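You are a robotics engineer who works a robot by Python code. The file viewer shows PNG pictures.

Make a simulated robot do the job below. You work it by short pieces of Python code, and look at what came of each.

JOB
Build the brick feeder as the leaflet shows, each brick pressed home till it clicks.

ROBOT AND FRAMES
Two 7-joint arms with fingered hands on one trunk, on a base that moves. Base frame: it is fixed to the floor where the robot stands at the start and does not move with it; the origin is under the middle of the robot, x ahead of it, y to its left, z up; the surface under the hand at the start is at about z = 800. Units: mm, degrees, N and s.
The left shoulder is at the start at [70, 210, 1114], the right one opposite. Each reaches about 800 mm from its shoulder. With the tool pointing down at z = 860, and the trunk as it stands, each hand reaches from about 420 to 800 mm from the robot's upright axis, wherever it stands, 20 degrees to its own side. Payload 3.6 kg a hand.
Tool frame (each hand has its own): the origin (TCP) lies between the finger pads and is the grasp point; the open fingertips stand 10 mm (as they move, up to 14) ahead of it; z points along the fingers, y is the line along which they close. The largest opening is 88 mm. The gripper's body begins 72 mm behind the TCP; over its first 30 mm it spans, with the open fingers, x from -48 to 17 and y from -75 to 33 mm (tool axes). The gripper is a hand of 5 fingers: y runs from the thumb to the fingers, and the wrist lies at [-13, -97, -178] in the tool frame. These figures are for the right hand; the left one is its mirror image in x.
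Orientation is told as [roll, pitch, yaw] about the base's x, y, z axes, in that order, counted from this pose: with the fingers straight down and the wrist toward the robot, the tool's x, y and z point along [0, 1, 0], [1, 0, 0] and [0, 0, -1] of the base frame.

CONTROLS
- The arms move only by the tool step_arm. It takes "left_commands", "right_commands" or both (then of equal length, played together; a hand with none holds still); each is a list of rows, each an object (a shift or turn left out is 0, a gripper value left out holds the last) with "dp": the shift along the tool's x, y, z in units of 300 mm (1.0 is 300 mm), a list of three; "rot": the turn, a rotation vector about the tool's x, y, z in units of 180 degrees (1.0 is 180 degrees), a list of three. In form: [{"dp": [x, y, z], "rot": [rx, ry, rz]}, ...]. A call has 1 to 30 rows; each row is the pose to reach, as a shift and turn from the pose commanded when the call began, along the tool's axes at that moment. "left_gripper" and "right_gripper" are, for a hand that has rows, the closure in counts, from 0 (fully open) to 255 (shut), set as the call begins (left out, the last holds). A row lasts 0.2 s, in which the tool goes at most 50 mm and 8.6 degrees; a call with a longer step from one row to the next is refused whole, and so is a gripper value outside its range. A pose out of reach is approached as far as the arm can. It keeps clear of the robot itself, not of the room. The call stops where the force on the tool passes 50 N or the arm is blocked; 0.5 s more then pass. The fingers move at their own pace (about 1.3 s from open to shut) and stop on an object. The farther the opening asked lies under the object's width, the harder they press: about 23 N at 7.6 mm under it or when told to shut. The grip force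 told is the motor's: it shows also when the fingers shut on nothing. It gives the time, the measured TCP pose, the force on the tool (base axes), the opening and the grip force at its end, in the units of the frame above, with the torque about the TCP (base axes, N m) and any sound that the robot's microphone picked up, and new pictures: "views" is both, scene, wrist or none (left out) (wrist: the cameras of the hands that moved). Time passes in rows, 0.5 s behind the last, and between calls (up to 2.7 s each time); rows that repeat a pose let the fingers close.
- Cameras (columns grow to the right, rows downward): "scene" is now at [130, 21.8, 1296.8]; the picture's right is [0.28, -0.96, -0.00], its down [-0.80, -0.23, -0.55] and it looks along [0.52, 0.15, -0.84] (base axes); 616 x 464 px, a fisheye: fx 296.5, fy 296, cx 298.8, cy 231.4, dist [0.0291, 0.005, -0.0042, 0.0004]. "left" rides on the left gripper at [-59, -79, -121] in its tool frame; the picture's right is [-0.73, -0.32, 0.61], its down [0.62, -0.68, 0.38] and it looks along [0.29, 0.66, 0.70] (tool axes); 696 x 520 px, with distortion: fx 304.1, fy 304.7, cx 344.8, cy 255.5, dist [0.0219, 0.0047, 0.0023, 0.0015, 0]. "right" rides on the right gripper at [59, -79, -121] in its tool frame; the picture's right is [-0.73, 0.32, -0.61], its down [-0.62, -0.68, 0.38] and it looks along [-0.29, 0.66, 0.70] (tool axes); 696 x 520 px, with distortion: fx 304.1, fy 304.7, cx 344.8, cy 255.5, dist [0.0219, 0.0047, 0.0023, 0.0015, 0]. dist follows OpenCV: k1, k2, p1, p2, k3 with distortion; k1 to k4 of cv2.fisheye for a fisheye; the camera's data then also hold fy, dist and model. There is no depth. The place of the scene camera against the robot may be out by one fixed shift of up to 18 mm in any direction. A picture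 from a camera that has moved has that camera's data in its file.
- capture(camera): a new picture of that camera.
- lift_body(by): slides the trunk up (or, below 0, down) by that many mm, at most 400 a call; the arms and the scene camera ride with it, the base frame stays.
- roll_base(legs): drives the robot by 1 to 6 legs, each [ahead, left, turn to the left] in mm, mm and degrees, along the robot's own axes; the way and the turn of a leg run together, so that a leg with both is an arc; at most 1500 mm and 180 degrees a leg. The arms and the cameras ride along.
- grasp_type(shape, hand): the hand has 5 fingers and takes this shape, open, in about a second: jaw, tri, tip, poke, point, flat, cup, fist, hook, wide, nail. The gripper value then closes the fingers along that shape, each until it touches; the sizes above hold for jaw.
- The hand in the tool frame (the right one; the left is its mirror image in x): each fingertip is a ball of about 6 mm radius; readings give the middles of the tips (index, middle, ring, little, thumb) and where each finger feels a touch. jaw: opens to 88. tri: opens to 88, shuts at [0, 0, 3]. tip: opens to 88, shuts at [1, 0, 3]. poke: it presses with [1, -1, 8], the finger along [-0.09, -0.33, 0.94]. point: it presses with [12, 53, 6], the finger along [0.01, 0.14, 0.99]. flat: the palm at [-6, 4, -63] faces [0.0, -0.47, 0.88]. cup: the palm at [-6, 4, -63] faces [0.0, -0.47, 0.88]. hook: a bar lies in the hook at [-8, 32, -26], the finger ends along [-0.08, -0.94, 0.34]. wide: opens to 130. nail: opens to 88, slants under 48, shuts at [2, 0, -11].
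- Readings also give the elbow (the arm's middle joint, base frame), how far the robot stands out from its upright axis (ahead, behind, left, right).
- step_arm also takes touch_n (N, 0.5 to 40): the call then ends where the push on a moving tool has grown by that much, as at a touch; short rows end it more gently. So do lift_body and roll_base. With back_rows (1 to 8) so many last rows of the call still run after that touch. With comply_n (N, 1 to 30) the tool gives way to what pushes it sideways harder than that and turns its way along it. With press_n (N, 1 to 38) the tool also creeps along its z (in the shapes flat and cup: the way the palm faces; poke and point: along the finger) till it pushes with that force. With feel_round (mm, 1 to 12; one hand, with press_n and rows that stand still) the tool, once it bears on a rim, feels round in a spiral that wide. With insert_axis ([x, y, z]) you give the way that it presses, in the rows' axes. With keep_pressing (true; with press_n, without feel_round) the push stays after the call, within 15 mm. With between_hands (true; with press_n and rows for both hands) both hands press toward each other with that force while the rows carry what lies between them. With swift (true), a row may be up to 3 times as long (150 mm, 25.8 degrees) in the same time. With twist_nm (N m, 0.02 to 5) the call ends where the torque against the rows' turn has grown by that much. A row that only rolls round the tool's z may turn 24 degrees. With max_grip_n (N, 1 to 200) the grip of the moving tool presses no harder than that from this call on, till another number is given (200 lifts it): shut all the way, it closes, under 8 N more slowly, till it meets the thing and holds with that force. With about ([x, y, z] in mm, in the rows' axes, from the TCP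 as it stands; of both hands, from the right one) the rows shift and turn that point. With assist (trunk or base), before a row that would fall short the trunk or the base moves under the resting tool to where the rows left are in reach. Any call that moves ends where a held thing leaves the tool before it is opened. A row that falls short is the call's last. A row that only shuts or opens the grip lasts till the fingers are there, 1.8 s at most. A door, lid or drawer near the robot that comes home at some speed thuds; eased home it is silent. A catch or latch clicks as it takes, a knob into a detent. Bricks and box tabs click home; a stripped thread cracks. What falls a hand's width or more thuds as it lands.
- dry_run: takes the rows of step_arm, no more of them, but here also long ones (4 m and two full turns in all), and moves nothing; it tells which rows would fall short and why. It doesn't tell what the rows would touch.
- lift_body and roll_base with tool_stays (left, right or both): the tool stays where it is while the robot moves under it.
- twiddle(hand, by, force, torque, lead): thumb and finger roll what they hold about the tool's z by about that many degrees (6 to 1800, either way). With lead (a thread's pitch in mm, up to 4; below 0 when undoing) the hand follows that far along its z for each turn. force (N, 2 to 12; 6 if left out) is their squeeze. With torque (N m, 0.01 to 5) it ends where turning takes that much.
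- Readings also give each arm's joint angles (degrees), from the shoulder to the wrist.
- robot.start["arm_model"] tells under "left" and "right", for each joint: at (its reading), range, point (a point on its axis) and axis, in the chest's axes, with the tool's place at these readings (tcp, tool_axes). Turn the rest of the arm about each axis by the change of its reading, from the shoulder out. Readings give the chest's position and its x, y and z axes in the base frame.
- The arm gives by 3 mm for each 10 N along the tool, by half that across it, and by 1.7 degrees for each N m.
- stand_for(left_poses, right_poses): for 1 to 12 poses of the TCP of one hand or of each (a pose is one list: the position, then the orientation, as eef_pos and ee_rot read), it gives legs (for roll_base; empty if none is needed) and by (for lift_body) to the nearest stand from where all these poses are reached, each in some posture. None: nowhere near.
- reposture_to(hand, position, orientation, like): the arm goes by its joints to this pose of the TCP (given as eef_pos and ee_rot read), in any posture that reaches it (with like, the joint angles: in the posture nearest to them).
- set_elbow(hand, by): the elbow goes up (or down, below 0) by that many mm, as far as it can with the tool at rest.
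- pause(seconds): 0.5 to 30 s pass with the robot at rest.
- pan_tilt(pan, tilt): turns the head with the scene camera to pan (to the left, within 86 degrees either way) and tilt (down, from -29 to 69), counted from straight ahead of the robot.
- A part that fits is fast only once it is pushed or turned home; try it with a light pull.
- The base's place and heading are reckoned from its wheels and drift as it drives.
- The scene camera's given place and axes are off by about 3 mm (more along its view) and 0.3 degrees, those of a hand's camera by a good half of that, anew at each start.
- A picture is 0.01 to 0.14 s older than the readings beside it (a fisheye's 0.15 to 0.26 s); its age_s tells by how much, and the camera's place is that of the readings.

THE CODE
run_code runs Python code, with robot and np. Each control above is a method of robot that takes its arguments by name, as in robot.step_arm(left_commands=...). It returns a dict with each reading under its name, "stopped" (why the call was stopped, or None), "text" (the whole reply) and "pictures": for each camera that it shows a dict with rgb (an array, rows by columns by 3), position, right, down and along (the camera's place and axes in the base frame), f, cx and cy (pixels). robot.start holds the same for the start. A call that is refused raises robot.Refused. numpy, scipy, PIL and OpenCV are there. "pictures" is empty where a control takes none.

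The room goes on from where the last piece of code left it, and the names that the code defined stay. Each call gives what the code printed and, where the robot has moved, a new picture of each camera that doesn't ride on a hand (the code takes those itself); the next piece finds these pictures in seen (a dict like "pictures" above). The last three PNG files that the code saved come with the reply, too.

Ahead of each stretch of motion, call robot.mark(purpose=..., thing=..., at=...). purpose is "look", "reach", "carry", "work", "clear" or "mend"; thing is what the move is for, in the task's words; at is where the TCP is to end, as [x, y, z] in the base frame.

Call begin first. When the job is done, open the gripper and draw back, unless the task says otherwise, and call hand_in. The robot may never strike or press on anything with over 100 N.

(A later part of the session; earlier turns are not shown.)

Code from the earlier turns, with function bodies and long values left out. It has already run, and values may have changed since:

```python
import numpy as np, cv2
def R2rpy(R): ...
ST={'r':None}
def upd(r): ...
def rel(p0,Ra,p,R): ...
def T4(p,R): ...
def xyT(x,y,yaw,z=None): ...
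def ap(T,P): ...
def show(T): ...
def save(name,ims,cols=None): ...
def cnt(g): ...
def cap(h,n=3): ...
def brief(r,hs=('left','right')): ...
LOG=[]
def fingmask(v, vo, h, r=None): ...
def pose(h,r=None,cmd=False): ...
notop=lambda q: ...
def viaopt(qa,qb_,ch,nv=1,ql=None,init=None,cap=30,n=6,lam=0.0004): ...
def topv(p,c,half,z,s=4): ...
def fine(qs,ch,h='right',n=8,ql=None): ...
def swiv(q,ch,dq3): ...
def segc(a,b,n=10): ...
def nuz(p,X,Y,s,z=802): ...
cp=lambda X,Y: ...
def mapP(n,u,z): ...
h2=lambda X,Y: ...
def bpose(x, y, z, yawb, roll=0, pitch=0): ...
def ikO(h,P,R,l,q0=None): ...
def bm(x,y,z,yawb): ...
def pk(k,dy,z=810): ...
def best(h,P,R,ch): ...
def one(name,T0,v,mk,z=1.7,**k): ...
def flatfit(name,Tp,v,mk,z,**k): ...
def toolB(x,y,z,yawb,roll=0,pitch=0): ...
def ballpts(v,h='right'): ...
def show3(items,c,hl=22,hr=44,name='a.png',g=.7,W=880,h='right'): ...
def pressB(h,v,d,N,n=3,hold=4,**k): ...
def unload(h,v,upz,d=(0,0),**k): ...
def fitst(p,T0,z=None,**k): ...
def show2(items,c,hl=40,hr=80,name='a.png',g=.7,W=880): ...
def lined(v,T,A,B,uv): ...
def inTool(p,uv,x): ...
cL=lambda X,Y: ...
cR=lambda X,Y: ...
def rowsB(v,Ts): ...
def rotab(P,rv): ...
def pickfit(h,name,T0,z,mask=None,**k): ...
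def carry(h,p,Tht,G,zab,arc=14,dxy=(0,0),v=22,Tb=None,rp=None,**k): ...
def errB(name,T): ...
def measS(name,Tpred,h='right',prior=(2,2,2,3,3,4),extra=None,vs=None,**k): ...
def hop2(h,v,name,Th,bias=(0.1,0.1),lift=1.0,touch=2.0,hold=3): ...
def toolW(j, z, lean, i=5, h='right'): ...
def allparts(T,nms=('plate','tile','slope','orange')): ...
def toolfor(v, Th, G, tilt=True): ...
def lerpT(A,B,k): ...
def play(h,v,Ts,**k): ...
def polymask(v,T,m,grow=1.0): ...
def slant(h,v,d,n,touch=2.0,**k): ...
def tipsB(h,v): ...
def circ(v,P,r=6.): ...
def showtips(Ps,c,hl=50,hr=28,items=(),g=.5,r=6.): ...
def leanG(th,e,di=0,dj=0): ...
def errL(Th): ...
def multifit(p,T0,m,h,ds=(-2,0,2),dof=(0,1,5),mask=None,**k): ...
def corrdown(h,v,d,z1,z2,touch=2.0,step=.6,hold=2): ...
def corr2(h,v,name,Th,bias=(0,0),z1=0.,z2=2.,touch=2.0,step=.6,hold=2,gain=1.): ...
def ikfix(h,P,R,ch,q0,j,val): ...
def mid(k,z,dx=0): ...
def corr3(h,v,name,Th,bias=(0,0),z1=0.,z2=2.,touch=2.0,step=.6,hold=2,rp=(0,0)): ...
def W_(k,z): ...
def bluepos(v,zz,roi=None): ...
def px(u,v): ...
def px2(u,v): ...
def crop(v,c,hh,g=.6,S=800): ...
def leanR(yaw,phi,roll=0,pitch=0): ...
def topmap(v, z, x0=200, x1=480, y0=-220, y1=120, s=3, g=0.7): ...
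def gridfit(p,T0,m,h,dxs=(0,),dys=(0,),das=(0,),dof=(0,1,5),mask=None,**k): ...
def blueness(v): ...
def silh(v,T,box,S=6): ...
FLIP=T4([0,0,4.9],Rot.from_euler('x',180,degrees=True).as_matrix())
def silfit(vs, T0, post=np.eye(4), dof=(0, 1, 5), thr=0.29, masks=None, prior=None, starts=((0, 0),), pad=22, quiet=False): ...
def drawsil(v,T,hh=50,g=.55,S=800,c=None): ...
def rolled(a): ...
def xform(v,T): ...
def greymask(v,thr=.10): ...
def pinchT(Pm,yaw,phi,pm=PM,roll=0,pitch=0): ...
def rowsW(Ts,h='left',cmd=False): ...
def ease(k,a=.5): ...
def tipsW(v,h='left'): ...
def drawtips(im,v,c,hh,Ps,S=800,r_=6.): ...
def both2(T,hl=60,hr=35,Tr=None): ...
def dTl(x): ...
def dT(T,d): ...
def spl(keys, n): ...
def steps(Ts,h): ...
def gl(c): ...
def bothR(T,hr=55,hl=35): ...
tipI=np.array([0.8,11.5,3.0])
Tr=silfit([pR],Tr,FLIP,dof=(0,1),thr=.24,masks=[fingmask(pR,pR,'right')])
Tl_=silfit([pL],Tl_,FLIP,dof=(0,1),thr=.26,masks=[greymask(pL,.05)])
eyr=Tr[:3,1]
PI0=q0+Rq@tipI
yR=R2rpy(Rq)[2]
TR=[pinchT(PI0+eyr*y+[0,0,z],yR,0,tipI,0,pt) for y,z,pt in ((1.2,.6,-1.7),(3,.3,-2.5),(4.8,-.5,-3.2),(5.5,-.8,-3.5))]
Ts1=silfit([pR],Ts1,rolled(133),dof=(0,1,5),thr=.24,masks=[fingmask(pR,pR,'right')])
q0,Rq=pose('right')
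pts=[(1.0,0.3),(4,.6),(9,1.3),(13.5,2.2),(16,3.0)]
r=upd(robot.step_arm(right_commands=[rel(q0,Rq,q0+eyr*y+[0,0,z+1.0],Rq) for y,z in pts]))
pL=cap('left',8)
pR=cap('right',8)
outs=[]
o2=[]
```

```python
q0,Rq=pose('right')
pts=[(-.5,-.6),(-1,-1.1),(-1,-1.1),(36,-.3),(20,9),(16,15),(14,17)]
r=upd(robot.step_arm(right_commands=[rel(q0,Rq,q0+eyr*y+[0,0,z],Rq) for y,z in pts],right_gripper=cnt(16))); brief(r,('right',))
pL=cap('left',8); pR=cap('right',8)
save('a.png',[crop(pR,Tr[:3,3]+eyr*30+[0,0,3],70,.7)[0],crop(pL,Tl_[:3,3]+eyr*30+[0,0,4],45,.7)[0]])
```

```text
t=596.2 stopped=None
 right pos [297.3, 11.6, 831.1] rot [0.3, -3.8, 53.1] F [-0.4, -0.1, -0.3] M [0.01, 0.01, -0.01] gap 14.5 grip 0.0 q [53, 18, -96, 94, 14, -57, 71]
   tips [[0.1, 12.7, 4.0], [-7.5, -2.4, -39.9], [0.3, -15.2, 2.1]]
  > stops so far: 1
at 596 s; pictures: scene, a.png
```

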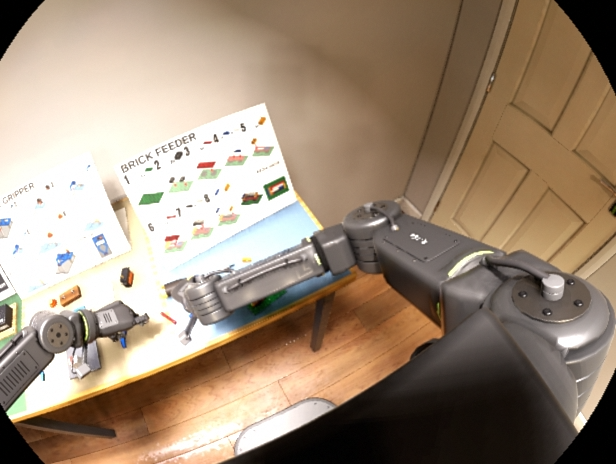

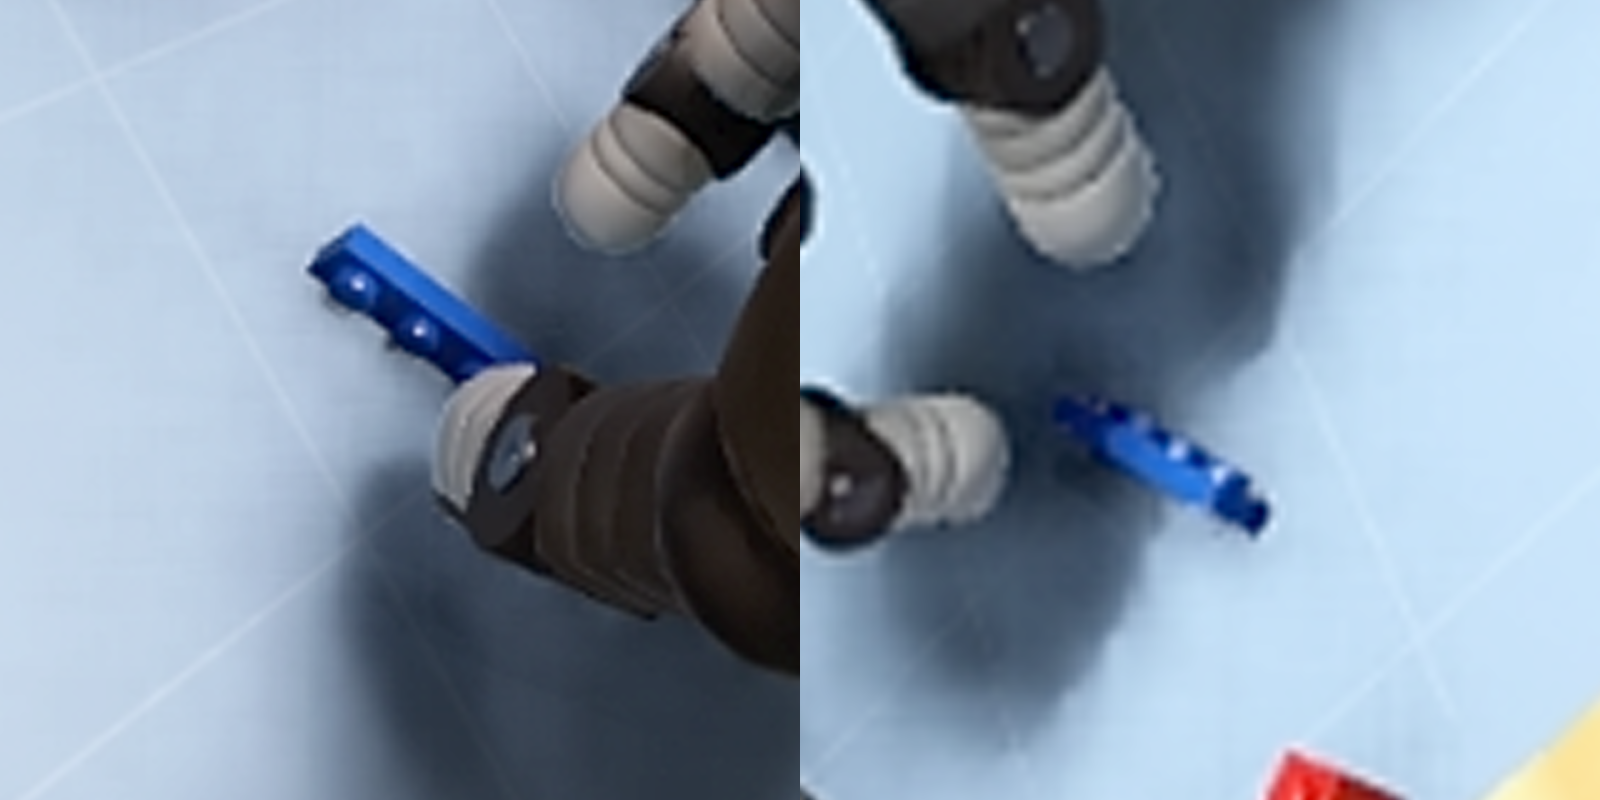

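```python
def relL(Tl,tool_in_plate,hh=30,S=800,post=np.eye(4),zc=8):
    c=Tl[:3,3]+[0,0,zc]; im=drawsil(pL,Tl@post,hh,.8,S,c=c)
    return drawtips(im,pL,c,hh,ap(Tl@tool_in_plate,np.array(ST['r']['right_fingertips'])[[0,4]]),S)
Tl2=silfit([pL],xyT(300,14,-37,799.8),rolled(90),thr=.26,starts=((0,0),(0,3),(0,-3)))
Ts2=silfit([pR],xyT(297,16,show(Tl2)[5],800.3),rolled(90),dof=(0,1),thr=.24,masks=[fingmask(pR,pR,'right')],starts=((0,0),(0,3),(0,-3)))
print(np.round(ap(np.linalg.inv(Ts2),tipsW(pR,'right')),1).tolist(),'off',pose('right')[0]-pR['tool'][:3,3], 'left cam',np.round(ap(np.linalg.inv(Tl2),np.array([pL['position']]))))
save('a.png',[drawsil(pR,Ts2@rolled(90),45,.7),relL(Tl2,np.linalg.inv(Ts2)@pR['tool'],42,post=rolled(90),zc=14)])
```

```text
silfit [303.2   14.96 799.8    0.     0.   -36.38] score 123 of [145]
silfit [298.34  17.65 800.3    0.     0.   -36.38] score 355 of [716]
[[0.1, 7.6, 26.9], [-0.3, -20.3, 27.0]] off [ 2.04 -1.7   0.73] left cam [[-231.   -7.  173.]]
at 596 s; pictures: a.png
```

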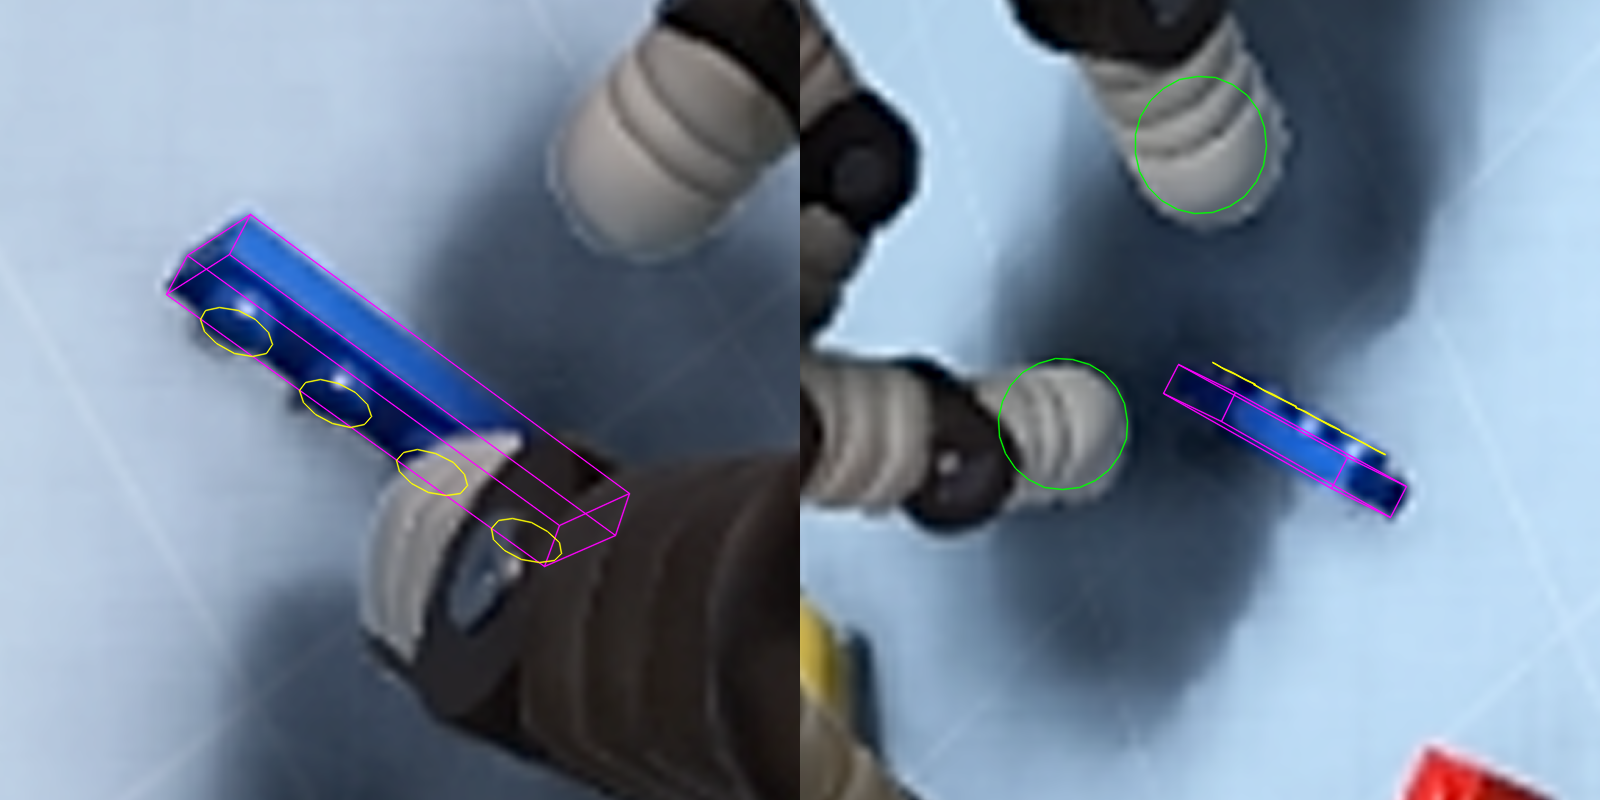

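```python
q0,Rq=pose('right'); tI=ap(np.linalg.inv(Ts2),tipsW(pR,'right'))[0]+[0,.3,0]
d=Ts2[:3,:3]@(np.array([0,-0.8,17.5])-tI); eyr=Ts2[:3,1]
r=upd(robot.step_arm(right_commands=[rel(q0,Rq,q0+d*[k,k,k*k],Rq) for k in (.35,.7,.92,1)])); brief(r,('right',))
pL=cap('left',8); pR=cap('right',8)
Ts2=silfit([pR],Ts2,rolled(90),dof=(0,1),thr=.24,masks=[fingmask(pR,pR,'right')])
print(np.round(ap(np.linalg.inv(Ts2),tipsW(pR,'right')),1).tolist(),'off',pose('right')[0]-pR['tool'][:3,3])
save('a.png',[drawsil(pR,Ts2@rolled(90),45,.7),relL(Tl2,np.linalg.inv(Ts2)@pR['tool'],24,post=rolled(90),zc=10)])
```

```text
t=597.4 stopped=None
 right pos [291.1, 3.6, 821.9] rot [0.3, -3.8, 53.1] F [0.5, -0.1, -0.1] M [-0.04, -0.02, -0.02] gap 14.5 grip 0.0 q [52, 19, -96, 95, 12, -57, 71]
   tips [[0.1, 12.7, 4.0], [-7.5, -2.4, -39.9], [0.3, -15.2, 2.1]]
  > stops so far: 1
silfit [297.67  16.04 800.3    0.     0.   -36.38] score 590 of [722]
[[-0.2, -1.3, 18.1], [-0.7, -29.2, 18.1]] off [ 2.05 -1.13  0.38]
at 597 s; pictures: scene, a.png
```

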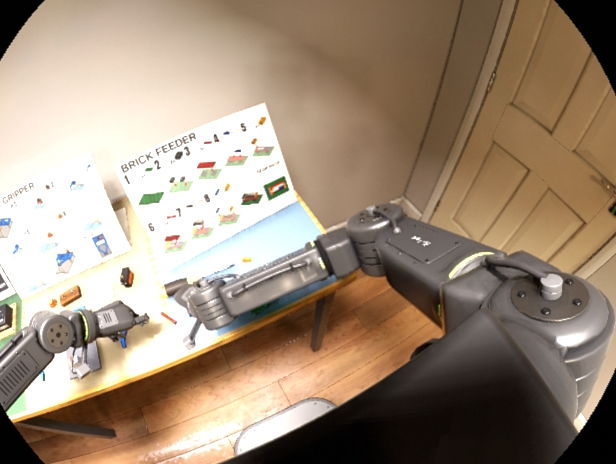

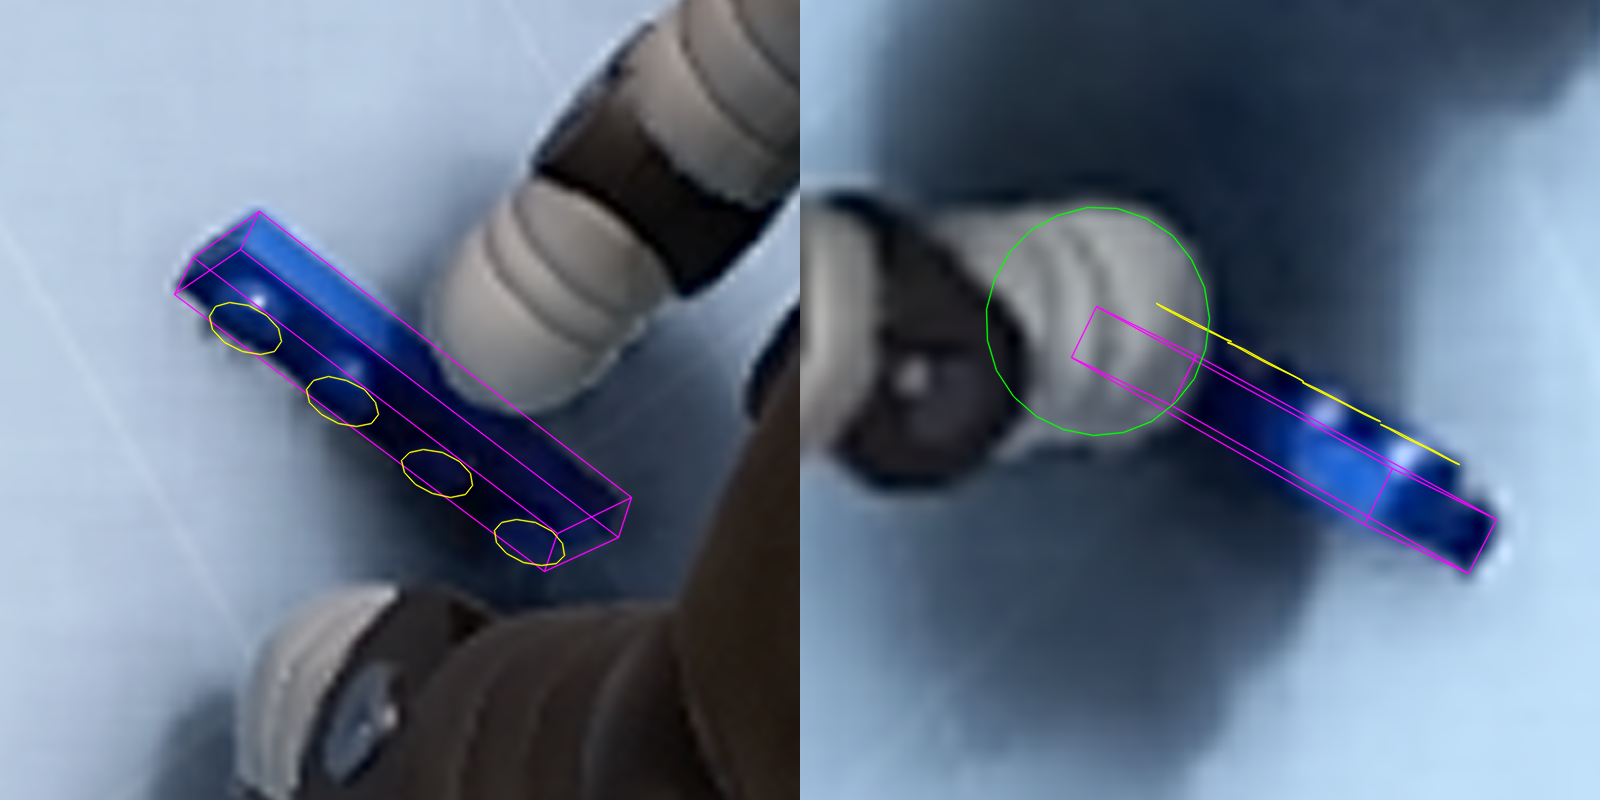

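```python
q0,Rq=pose('right')
pts=[(1.3,-2.2),(3.1,-4.0),(5.5,-5.6),(8,-6.8),(10.5,-7.6),(13,-6.5),(15,-1),(15.5,6)]
r=upd(robot.step_arm(right_commands=[rel(q0,Rq,q0+eyr*y+[0,0,z],Rq) for y,z in pts],touch_n=5)); brief(r,('right',))
pL=cap('left',8); pR=cap('right',8)
save('a.png',[crop(pR,Ts2[:3,3]+eyr*6+[0,0,3],55,.7)[0],crop(pL,Tl2[:3,3]+eyr*6+[0,0,4],32,.7)[0]])
```

```text
t=599.5 stopped=None
 right pos [300.6, 17.8, 826.9] rot [0.2, -3.8, 53.1] F [-0.1, 0.8, 0.3] M [0.03, 0.0, 0.02] gap 14.5 grip 0.2 q [52, 18, -95, 92, 14, -56, 70]
   tips [[0.1, 12.7, 4.0], [-7.5, -2.4, -39.9], [0.3, -15.2, 2.1]]
  > stops so far: 1
at 600 s; pictures: scene, a.png
```

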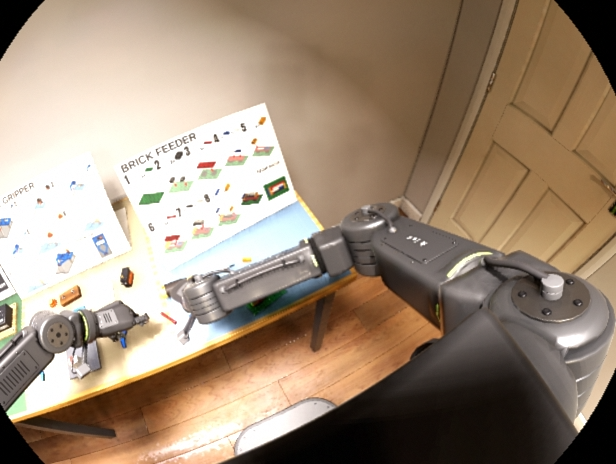

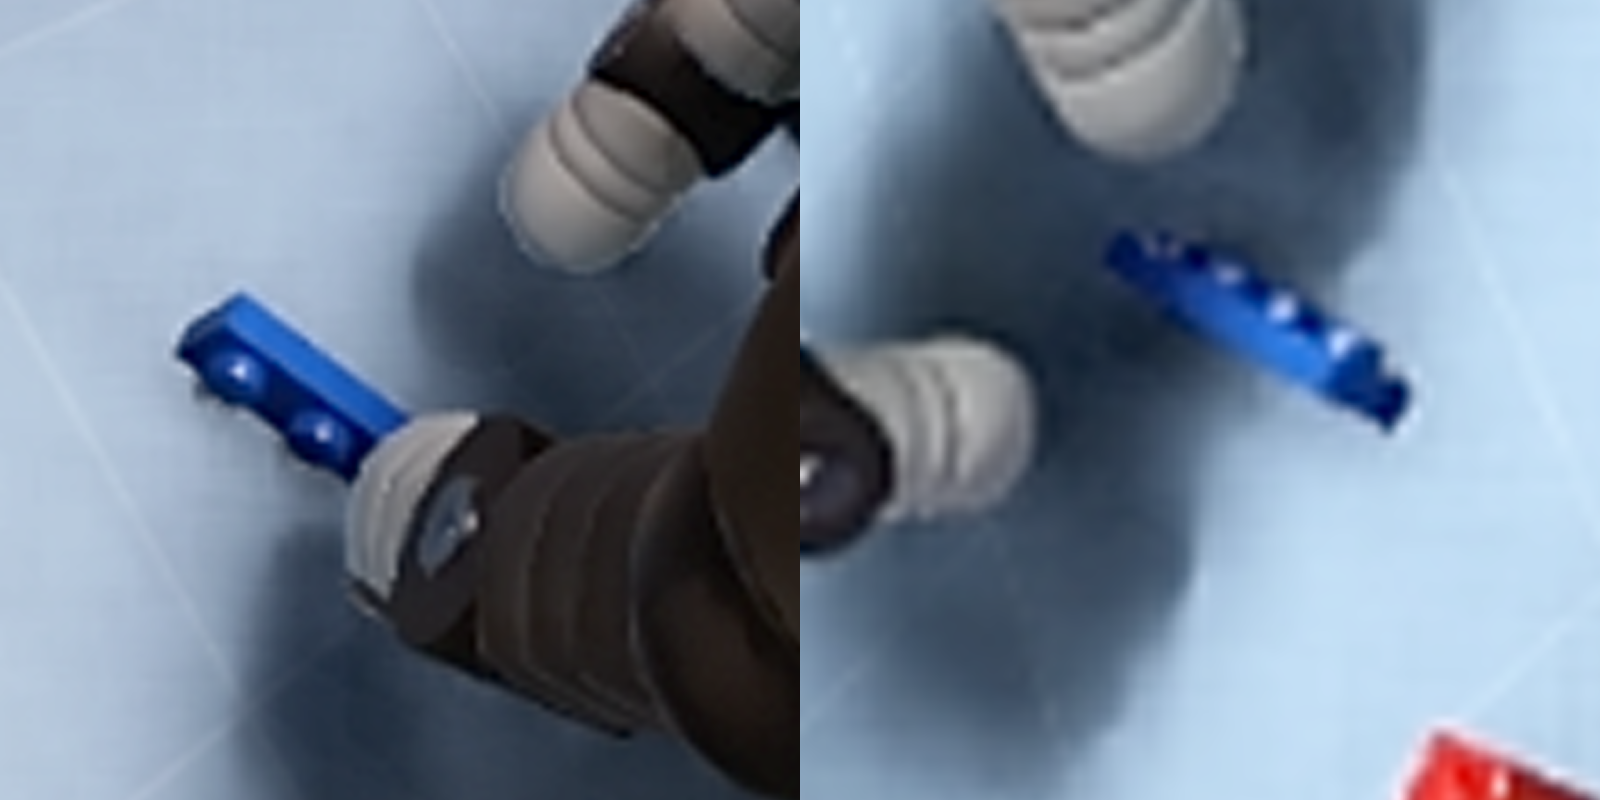

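```python
Tl3=silfit([pL],Tl2,rolled(90),thr=.26,starts=((0,0),(0,-2))); print(show(np.linalg.inv(Tl2)@Tl3))
Ts3=silfit([pR],xyT(Ts2[0,3],Ts2[1,3],show(Tl3)[5],800.3),rolled(90),dof=(0,1),thr=.24,masks=[fingmask(pR,pR,'right')],starts=((0,0),(0,3),(0,-3)))
print(np.round(ap(np.linalg.inv(Ts3),tipsW(pR,'right')),1).tolist(),'off',pose('right')[0]-pR['tool'][:3,3])
save('a.png',[drawsil(pR,Ts3@rolled(90),45,.7),relL(Tl3,np.linalg.inv(Ts3)@pR['tool'],36,post=rolled(90),zc=12)])
for t_ in LOG:
    L_=t_.split('\n'); d_={l.split(':')[0]:l.split(':',1)[1] for l in L_ if ':' in l}
    if 'tip' in d_.get('right_shape','') and 'right_touch' in d_:
        f_=np.array(eval(d_['right_fingertips'])); tc_=eval(d_['right_touch'].replace(' -,',' None,').replace('[-,','[None,').replace(' -]',' None]'))
        g_=float(d_['right_grasp_force']); Fz=eval(d_['right_wrist_force'])[2]
        if g_<1 or Fz>10: print(d_['time'],d_['right_finger_gap'],g_,Fz,d_['right_ee_rot'],[np.round(np.array(tc_[i])-f_[i],1).tolist() if tc_[i] else None for i in (0,4)])
```

```text
silfit [302.79  14.93 799.8    0.     0.   -36.74] score 126 of [146]
[-0.31 -0.27  0.    0.    0.   -0.36]
silfit [297.69  17.   800.3    0.     0.   -36.74] score 316 of [775]
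[[-0.2, 14.6, 23.4], [-0.4, -13.3, 23.5]] off [ 1.95 -0.61  0.03]
 282.0  0.0 6.1 32.7  [-0.1, -0.6, 25.5] [[-4.6, 1.2, 2.7], [-1.3, -1.0, 3.2]]
 324.1  4.8 0.0 5.2  [0.2, 0.1, 121.2] [[1.7, 1.9, 7.0], [-1.3, -3.6, 6.8]]
 326.5  4.7 0.1 32.6  [0.1, 0.2, 121.1] [[1.5, 2.4, 7.5], [2.6, -3.1, 6.1]]
 349.5  1.0 0.1 35.9  [0.4, -0.2, 31.1] [[1.8, 1.9, 5.5], [2.5, -4.0, 6.2]]
 354.0  2.4 0.0 36.3  [0.4, 0.0, 31.1] [None, [1.2, -3.1, 6.8]]
 358.9  5.6 0.1 35.1  [0.4, 0.0, 31.2] [None, [3.3, -3.6, 8.2]]
 428.7  7.8 6.7 35.4  [-0.5, 0.3, 122.9] [[-1.1, -0.7, 5.1], [2.9, -2.0, 6.3]]
 591.0  10.2 0.1 -0.2  [-0.1, -1.4, 53.0] [[0.2, -5.3, 2.8], None]
 592.3  10.3 0.1 4.1  [0.3, -3.7, 53.3] [None, [2.4, -3.9, 7.2]]
at 600 s; pictures: a.png
```

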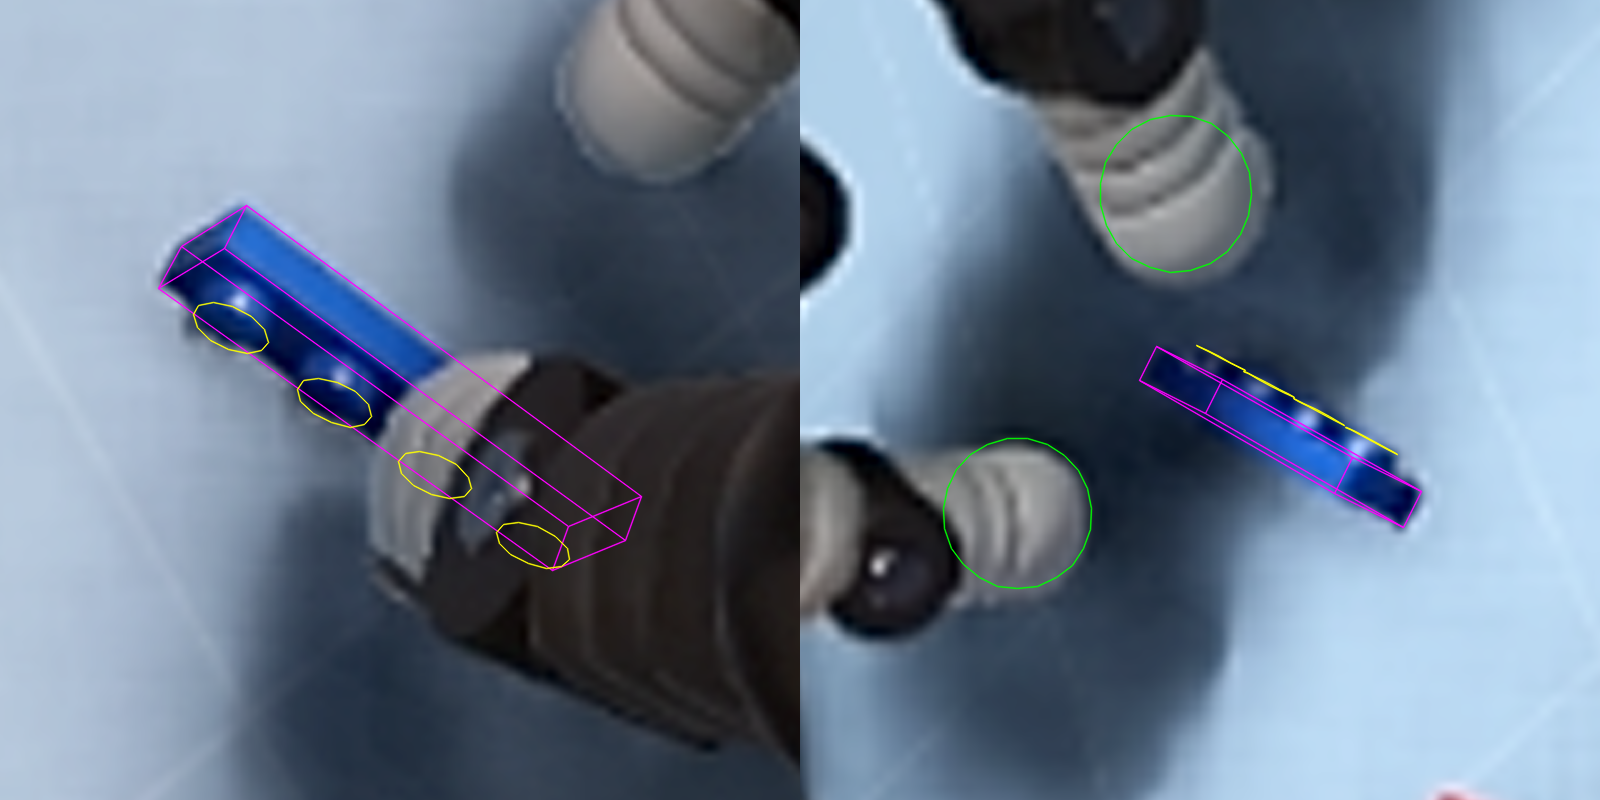

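```python
q0,Rq=pose('right'); tI=ap(np.linalg.inv(Ts3),tipsW(pR,'right'))[0]
d=Ts3[:3,:3]@(np.array([0,0.4,16.8])-tI); eyr=Ts3[:3,1]
r=upd(robot.step_arm(right_commands=[rel(q0,Rq,q0+d*[k,k,k**3],Rq) for k in (.3,.65,.9,1,1)]))
pL=cap('left',6); pR=cap('right',6)
Ts3=silfit([pR],Ts3,rolled(90),dof=(0,1),thr=.24,masks=[fingmask(pR,pR,'right')])
print(np.round(ap(np.linalg.inv(Ts3),tipsW(pR,'right')),1).tolist(),'off',pose('right')[0]-pR['tool'][:3,3])
save('a.png',[drawsil(pR,Ts3@rolled(90),45,.7),relL(Tl3,np.linalg.inv(Ts3)@pR['tool'],24,post=rolled(90),zc=10)])
```

```text
silfit [297.54  14.76 800.3    0.     0.   -36.74] score 665 of [749]
[[0.3, 1.6, 16.4], [-0.0, -26.4, 16.5]] off [2.01 0.35 0.53]
at 601 s; pictures: scene, a.png
```

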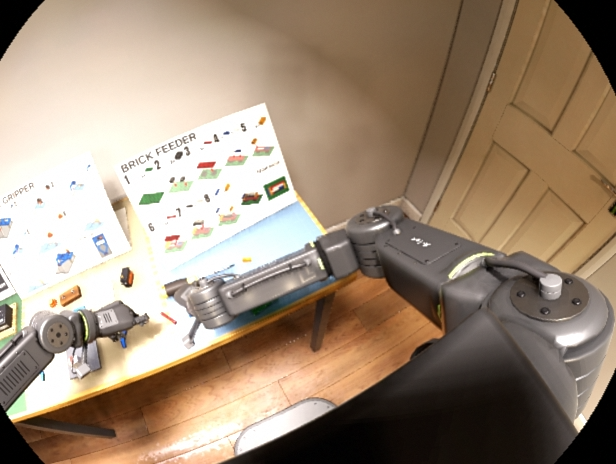

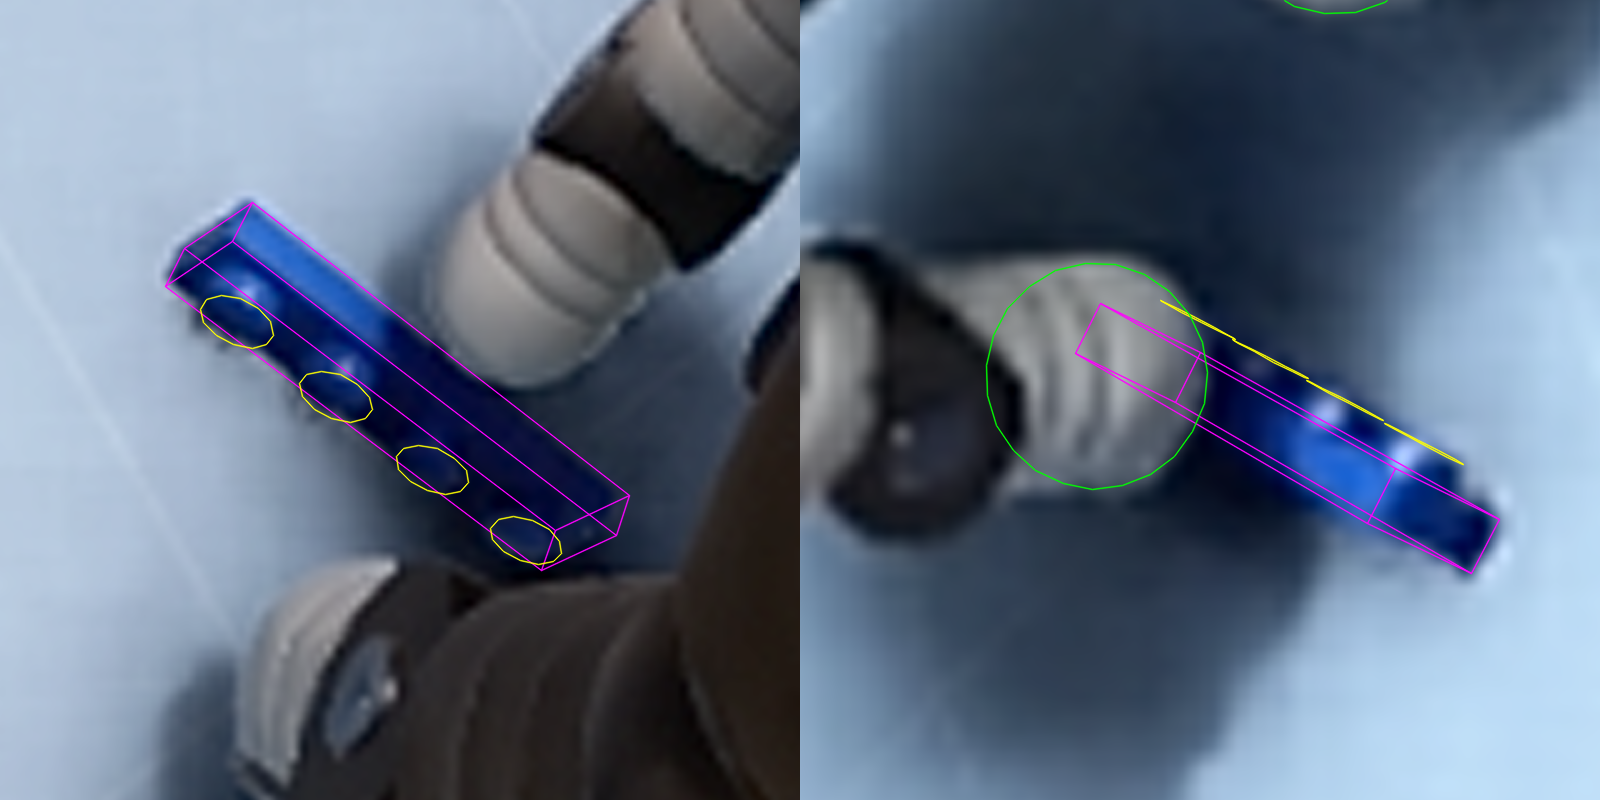

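```python
q0,Rq=pose('right')
pts=[(-1.0,-.6),(-1.1,-1.3)]+[(-1.1,-1.3-.6*i) for i in range(1,8)]
r=upd(robot.step_arm(right_commands=[rel(q0,Rq,q0+eyr*y+[0,0,z],Rq) for y,z in pts],touch_n=1.5)); brief(r,('right',))
pL=cap('left',6); pR=cap('right',6)
Ts3=silfit([pR],Ts3,rolled(90),dof=(0,1),thr=.24,masks=[fingmask(pR,pR,'right')])
print(np.round(ap(np.linalg.inv(Ts3),tipsW(pR,'right')),1).tolist(),'off',pose('right')[0]-pR['tool'][:3,3])
save('a.png',[drawsil(pR,Ts3@rolled(90),45,.7),relL(Tl3,np.linalg.inv(Ts3)@pR['tool'],24,post=rolled(90),zc=10)])
```

```text
t=602.8 stopped=stopped in row 8 (right hand): the force on the tool changed by as much as was asked; the commanded pose now lies on the row's line, as far along as the tool got
 right pos [290.4, 4.4, 817.0] rot [0.3, -3.8, 53.1] F [0.4, 0.3, -0.3] M [-0.01, -0.02, 0.0] gap 16.0 grip 0.1 q [50, 19, -95, 94, 11, -56, 71]
   tips [[0.6, 14.1, 2.7], [-7.5, -2.4, -39.9], [0.3, -15.2, 2.1]]
  > stops so far: 1
silfit [292.82  13.2  800.3    0.     0.   -36.74] score 684 of [785]
[[0.2, 6.7, 16.4], [0.4, -22.5, 15.0]] off [ 1.47 -2.34 -1.44]
at 603 s; pictures: scene, a.png
```

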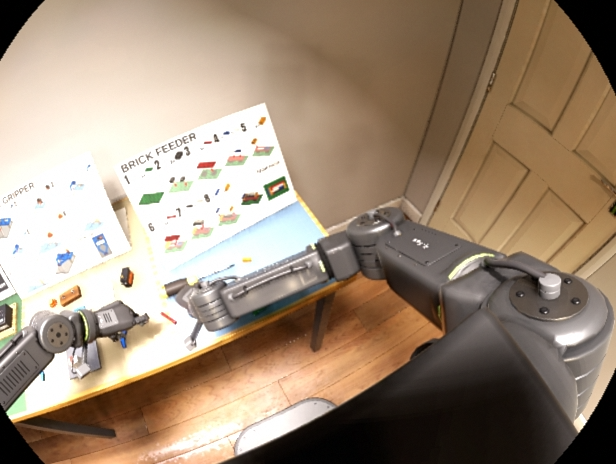

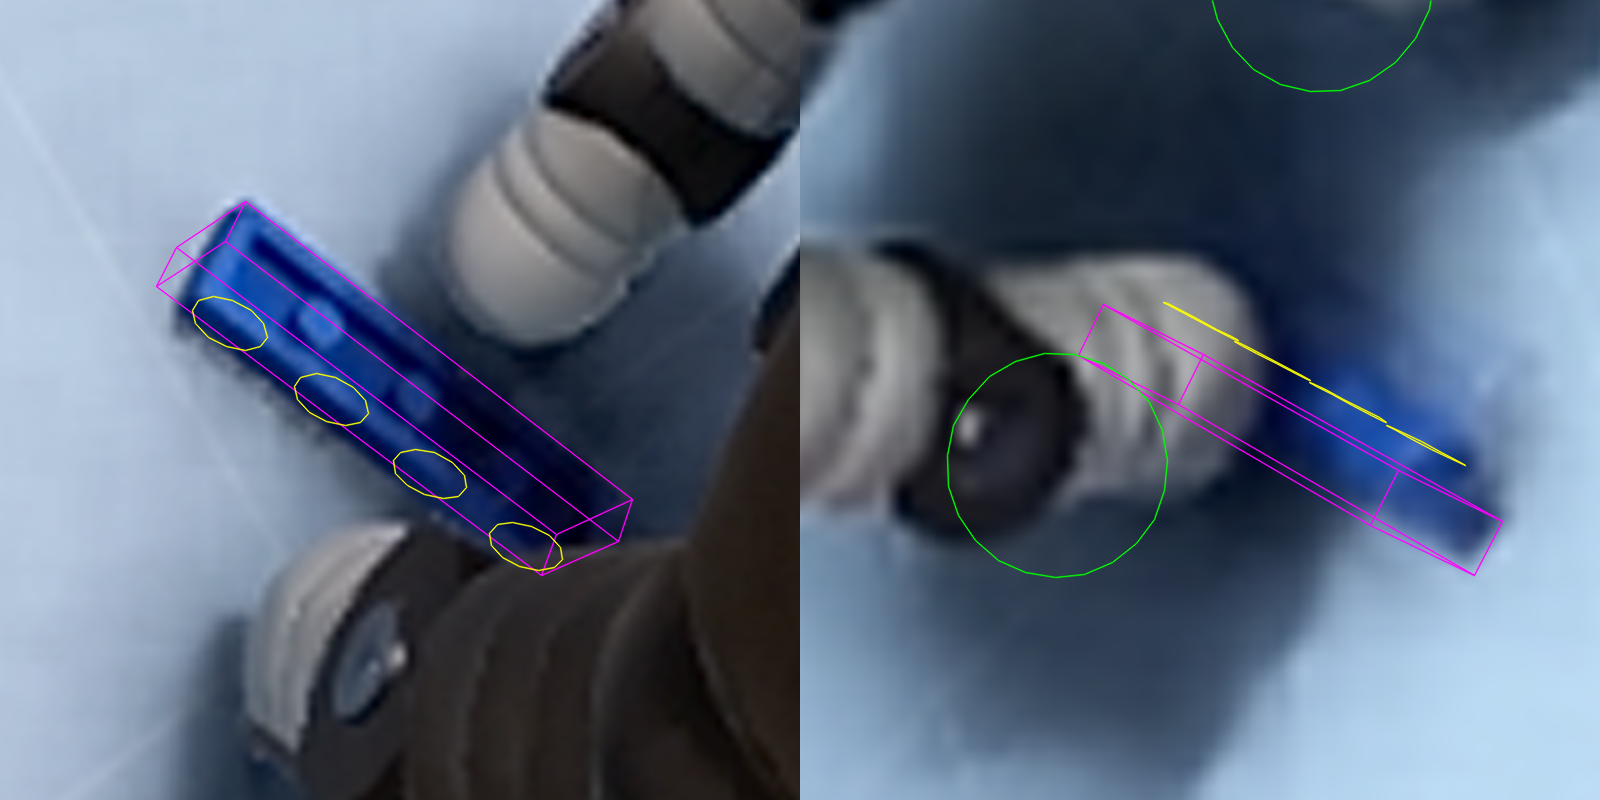

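```python
r=upd(robot.pause(seconds=0.5))
pL=cap('left',8); pR=cap('right',8)
Tl4=silfit([pL],Tl3@T4([0,-5,0],np.eye(3)),FLIP,thr=.26,masks=[greymask(pL,.05)],starts=((0,0),(0,-2),(0,2)))
Tr=silfit([pR],xyT(Ts3[0,3],Ts3[1,3],show(Tl4)[5],800.3),FLIP,dof=(0,1,5),thr=.24,masks=[fingmask(pR,pR,'right')],starts=((0,0),(0,2),(0,-2)))
tp_=ap(np.linalg.inv(Tr),tipsW(pR,'right')); print(np.round(tp_,1).tolist(),'off',pose('right')[0]-pR['tool'][:3,3]); brief(r,('right',))
save('a.png',[drawsil(pR,Tr@FLIP,45,.7),relL(Tl4,np.linalg.inv(Tr)@pR['tool'],36,post=FLIP,zc=10)])
```

```text
silfit [298.18   8.96 799.8    0.     0.   -40.42] score 184 of [216]
silfit [294.08  13.04 800.3    0.     0.   -33.68] score 721 of [855]
[[-0.6, 6.2, 16.4], [-1.9, -23.1, 15.0]] off [ 1.38 -2.35 -1.23]
t=603.5 stopped=None
 right pos [290.3, 4.4, 817.2] rot [0.3, -3.8, 53.1] F [0.0, -0.9, 0.2] M [0.01, 0.02, 0.04] gap 16.0 grip 0.1 q [50, 19, -95, 94, 11, -56, 71]
   tips [[0.6, 14.1, 2.7], [-7.5, -2.4, -39.9], [0.3, -15.2, 2.1]]
  > right_mean force: [-0.05, 0.19, 0.27]
  > stops so far: 1
at 604 s; pictures: scene, a.png
```

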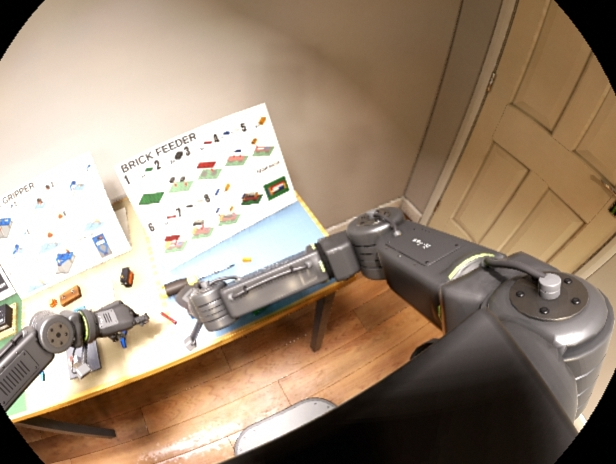

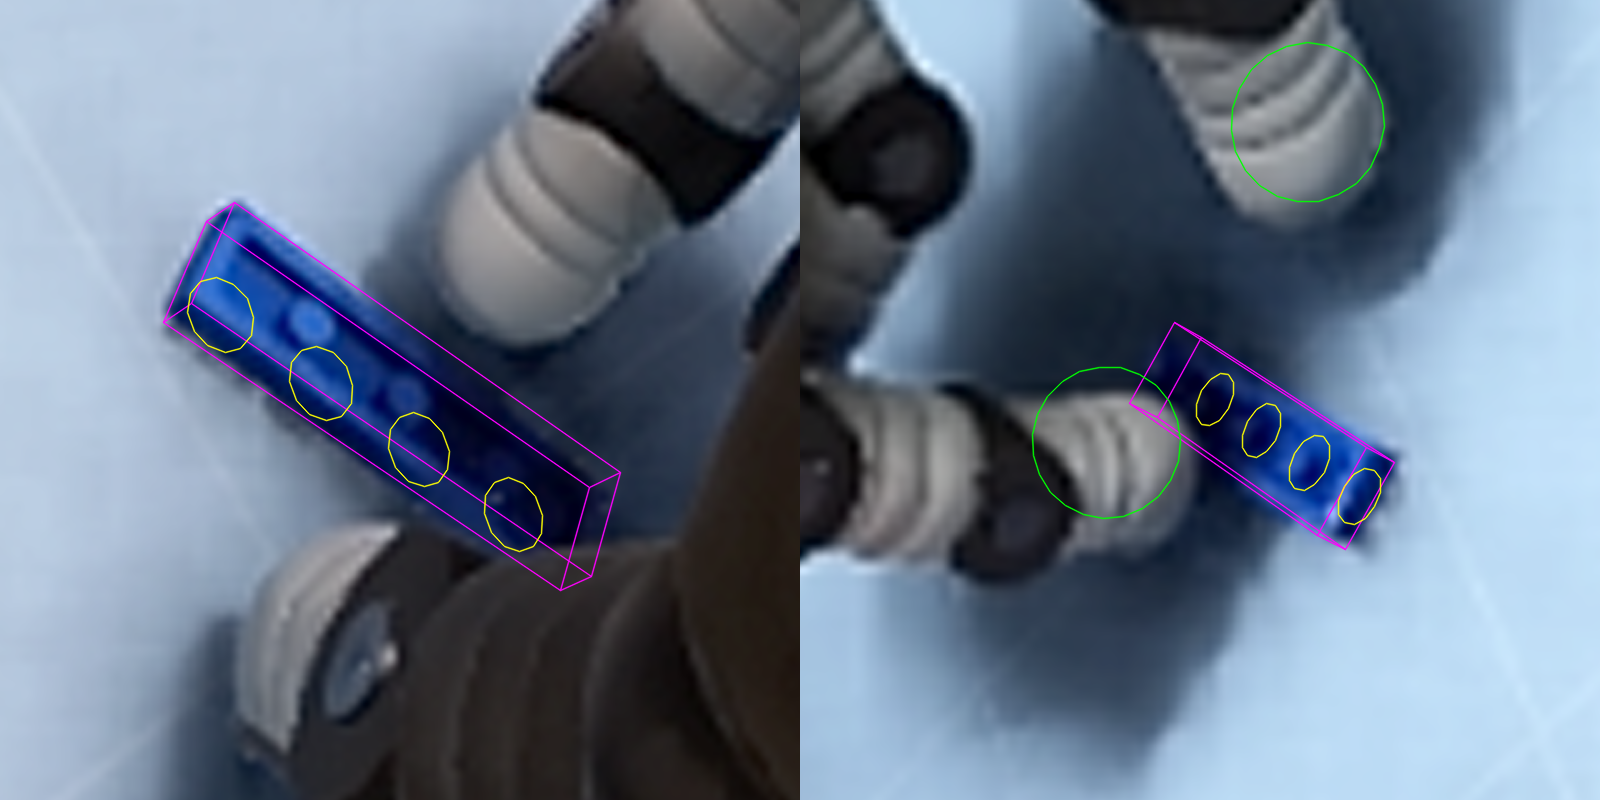

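```python
def lookR(Tr,Tl,post,yaw=None,hh=30,fitL=True):
    global pL,pR
    pL=cap('left',8); pR=cap('right',8); offz=pose('right')[0][2]-pR['tool'][2,3]
    if fitL: Tl=silfit([pL],Tl,post,dof=(0,1,5) if yaw is None else (0,1),thr=.26,masks=[greymask(pL,.05)],starts=((0,0),(0,-2),(0,2)))
    Tr=silfit([pR],xyT(Tr[0,3],Tr[1,3],show(Tl)[5] if yaw is None else yaw,800.8-offz),post,dof=(0,1),thr=.24,masks=[fingmask(pR,pR,'right')],starts=((0,0),(0,2),(0,-2)))
    tp=ap(np.linalg.inv(Tr),tipsW(pR,'right')); print('tips',np.round(tp,1).tolist(),'offz %.1f'%offz)
    save('a.png',[drawsil(pR,Tr@post,50,.7),relL(Tl,np.linalg.inv(Tr)@pR['tool'],hh,post=post,zc=8)]); return Tr,Tl,tp
Tl4=xyT(Tl4[0,3],Tl4[1,3],-38.3,799.8)
Tr,Tl4,tp_=lookR(Tr,Tl4,FLIP,-38.3)
q0,Rq=pose('right'); d=Tr[:3,:3]@(np.array([0,-5.2,14.8])-tp_[1]); eyr=Tr[:3,1]
robot.mark(purpose='mend',thing='blue 1x4 plate',at=[float(x) for x in q0+d-[0,0,7]])
r=upd(robot.step_arm(right_commands=[rel(q0,Rq,q0+d*[k,k,min(1,2*k)],Rq) for k in (.25,.6,.88,1)])); brief(r,('right',))
Tr,Tl4,tp_=lookR(Tr,Tl4,FLIP,-38.3,fitL=False)
```

```text
silfit [298.44   8.96 799.8    0.     0.   -38.3 ] score 181 of [213]
silfit [292.61  12.11 802.03   0.     0.   -38.3 ] score 685 of [882]
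tips [[-0.5, 7.7, 14.7], [0.5, -21.5, 13.3]] offz -1.2
t=604.9 stopped=None
 right pos [299.8, 18.1, 819.4] rot [0.3, -3.8, 53.1] F [-0.7, -0.7, 0.2] M [0.01, 0.02, -0.01] gap 16.0 grip 0.0 q [51, 17, -94, 90, 13, -55, 69]
   tips [[0.6, 14.1, 2.7], [-7.5, -2.4, -39.9], [0.3, -15.2, 2.1]]
  > stops so far: 1
silfit [293.97  10.86 800.44   0.     0.   -38.3 ] score 333 of [1030]
tips [[-1.7, 23.7, 16.9], [-0.6, -5.6, 15.5]] offz 0.4
at 605 s; pictures: scene, a.png
```

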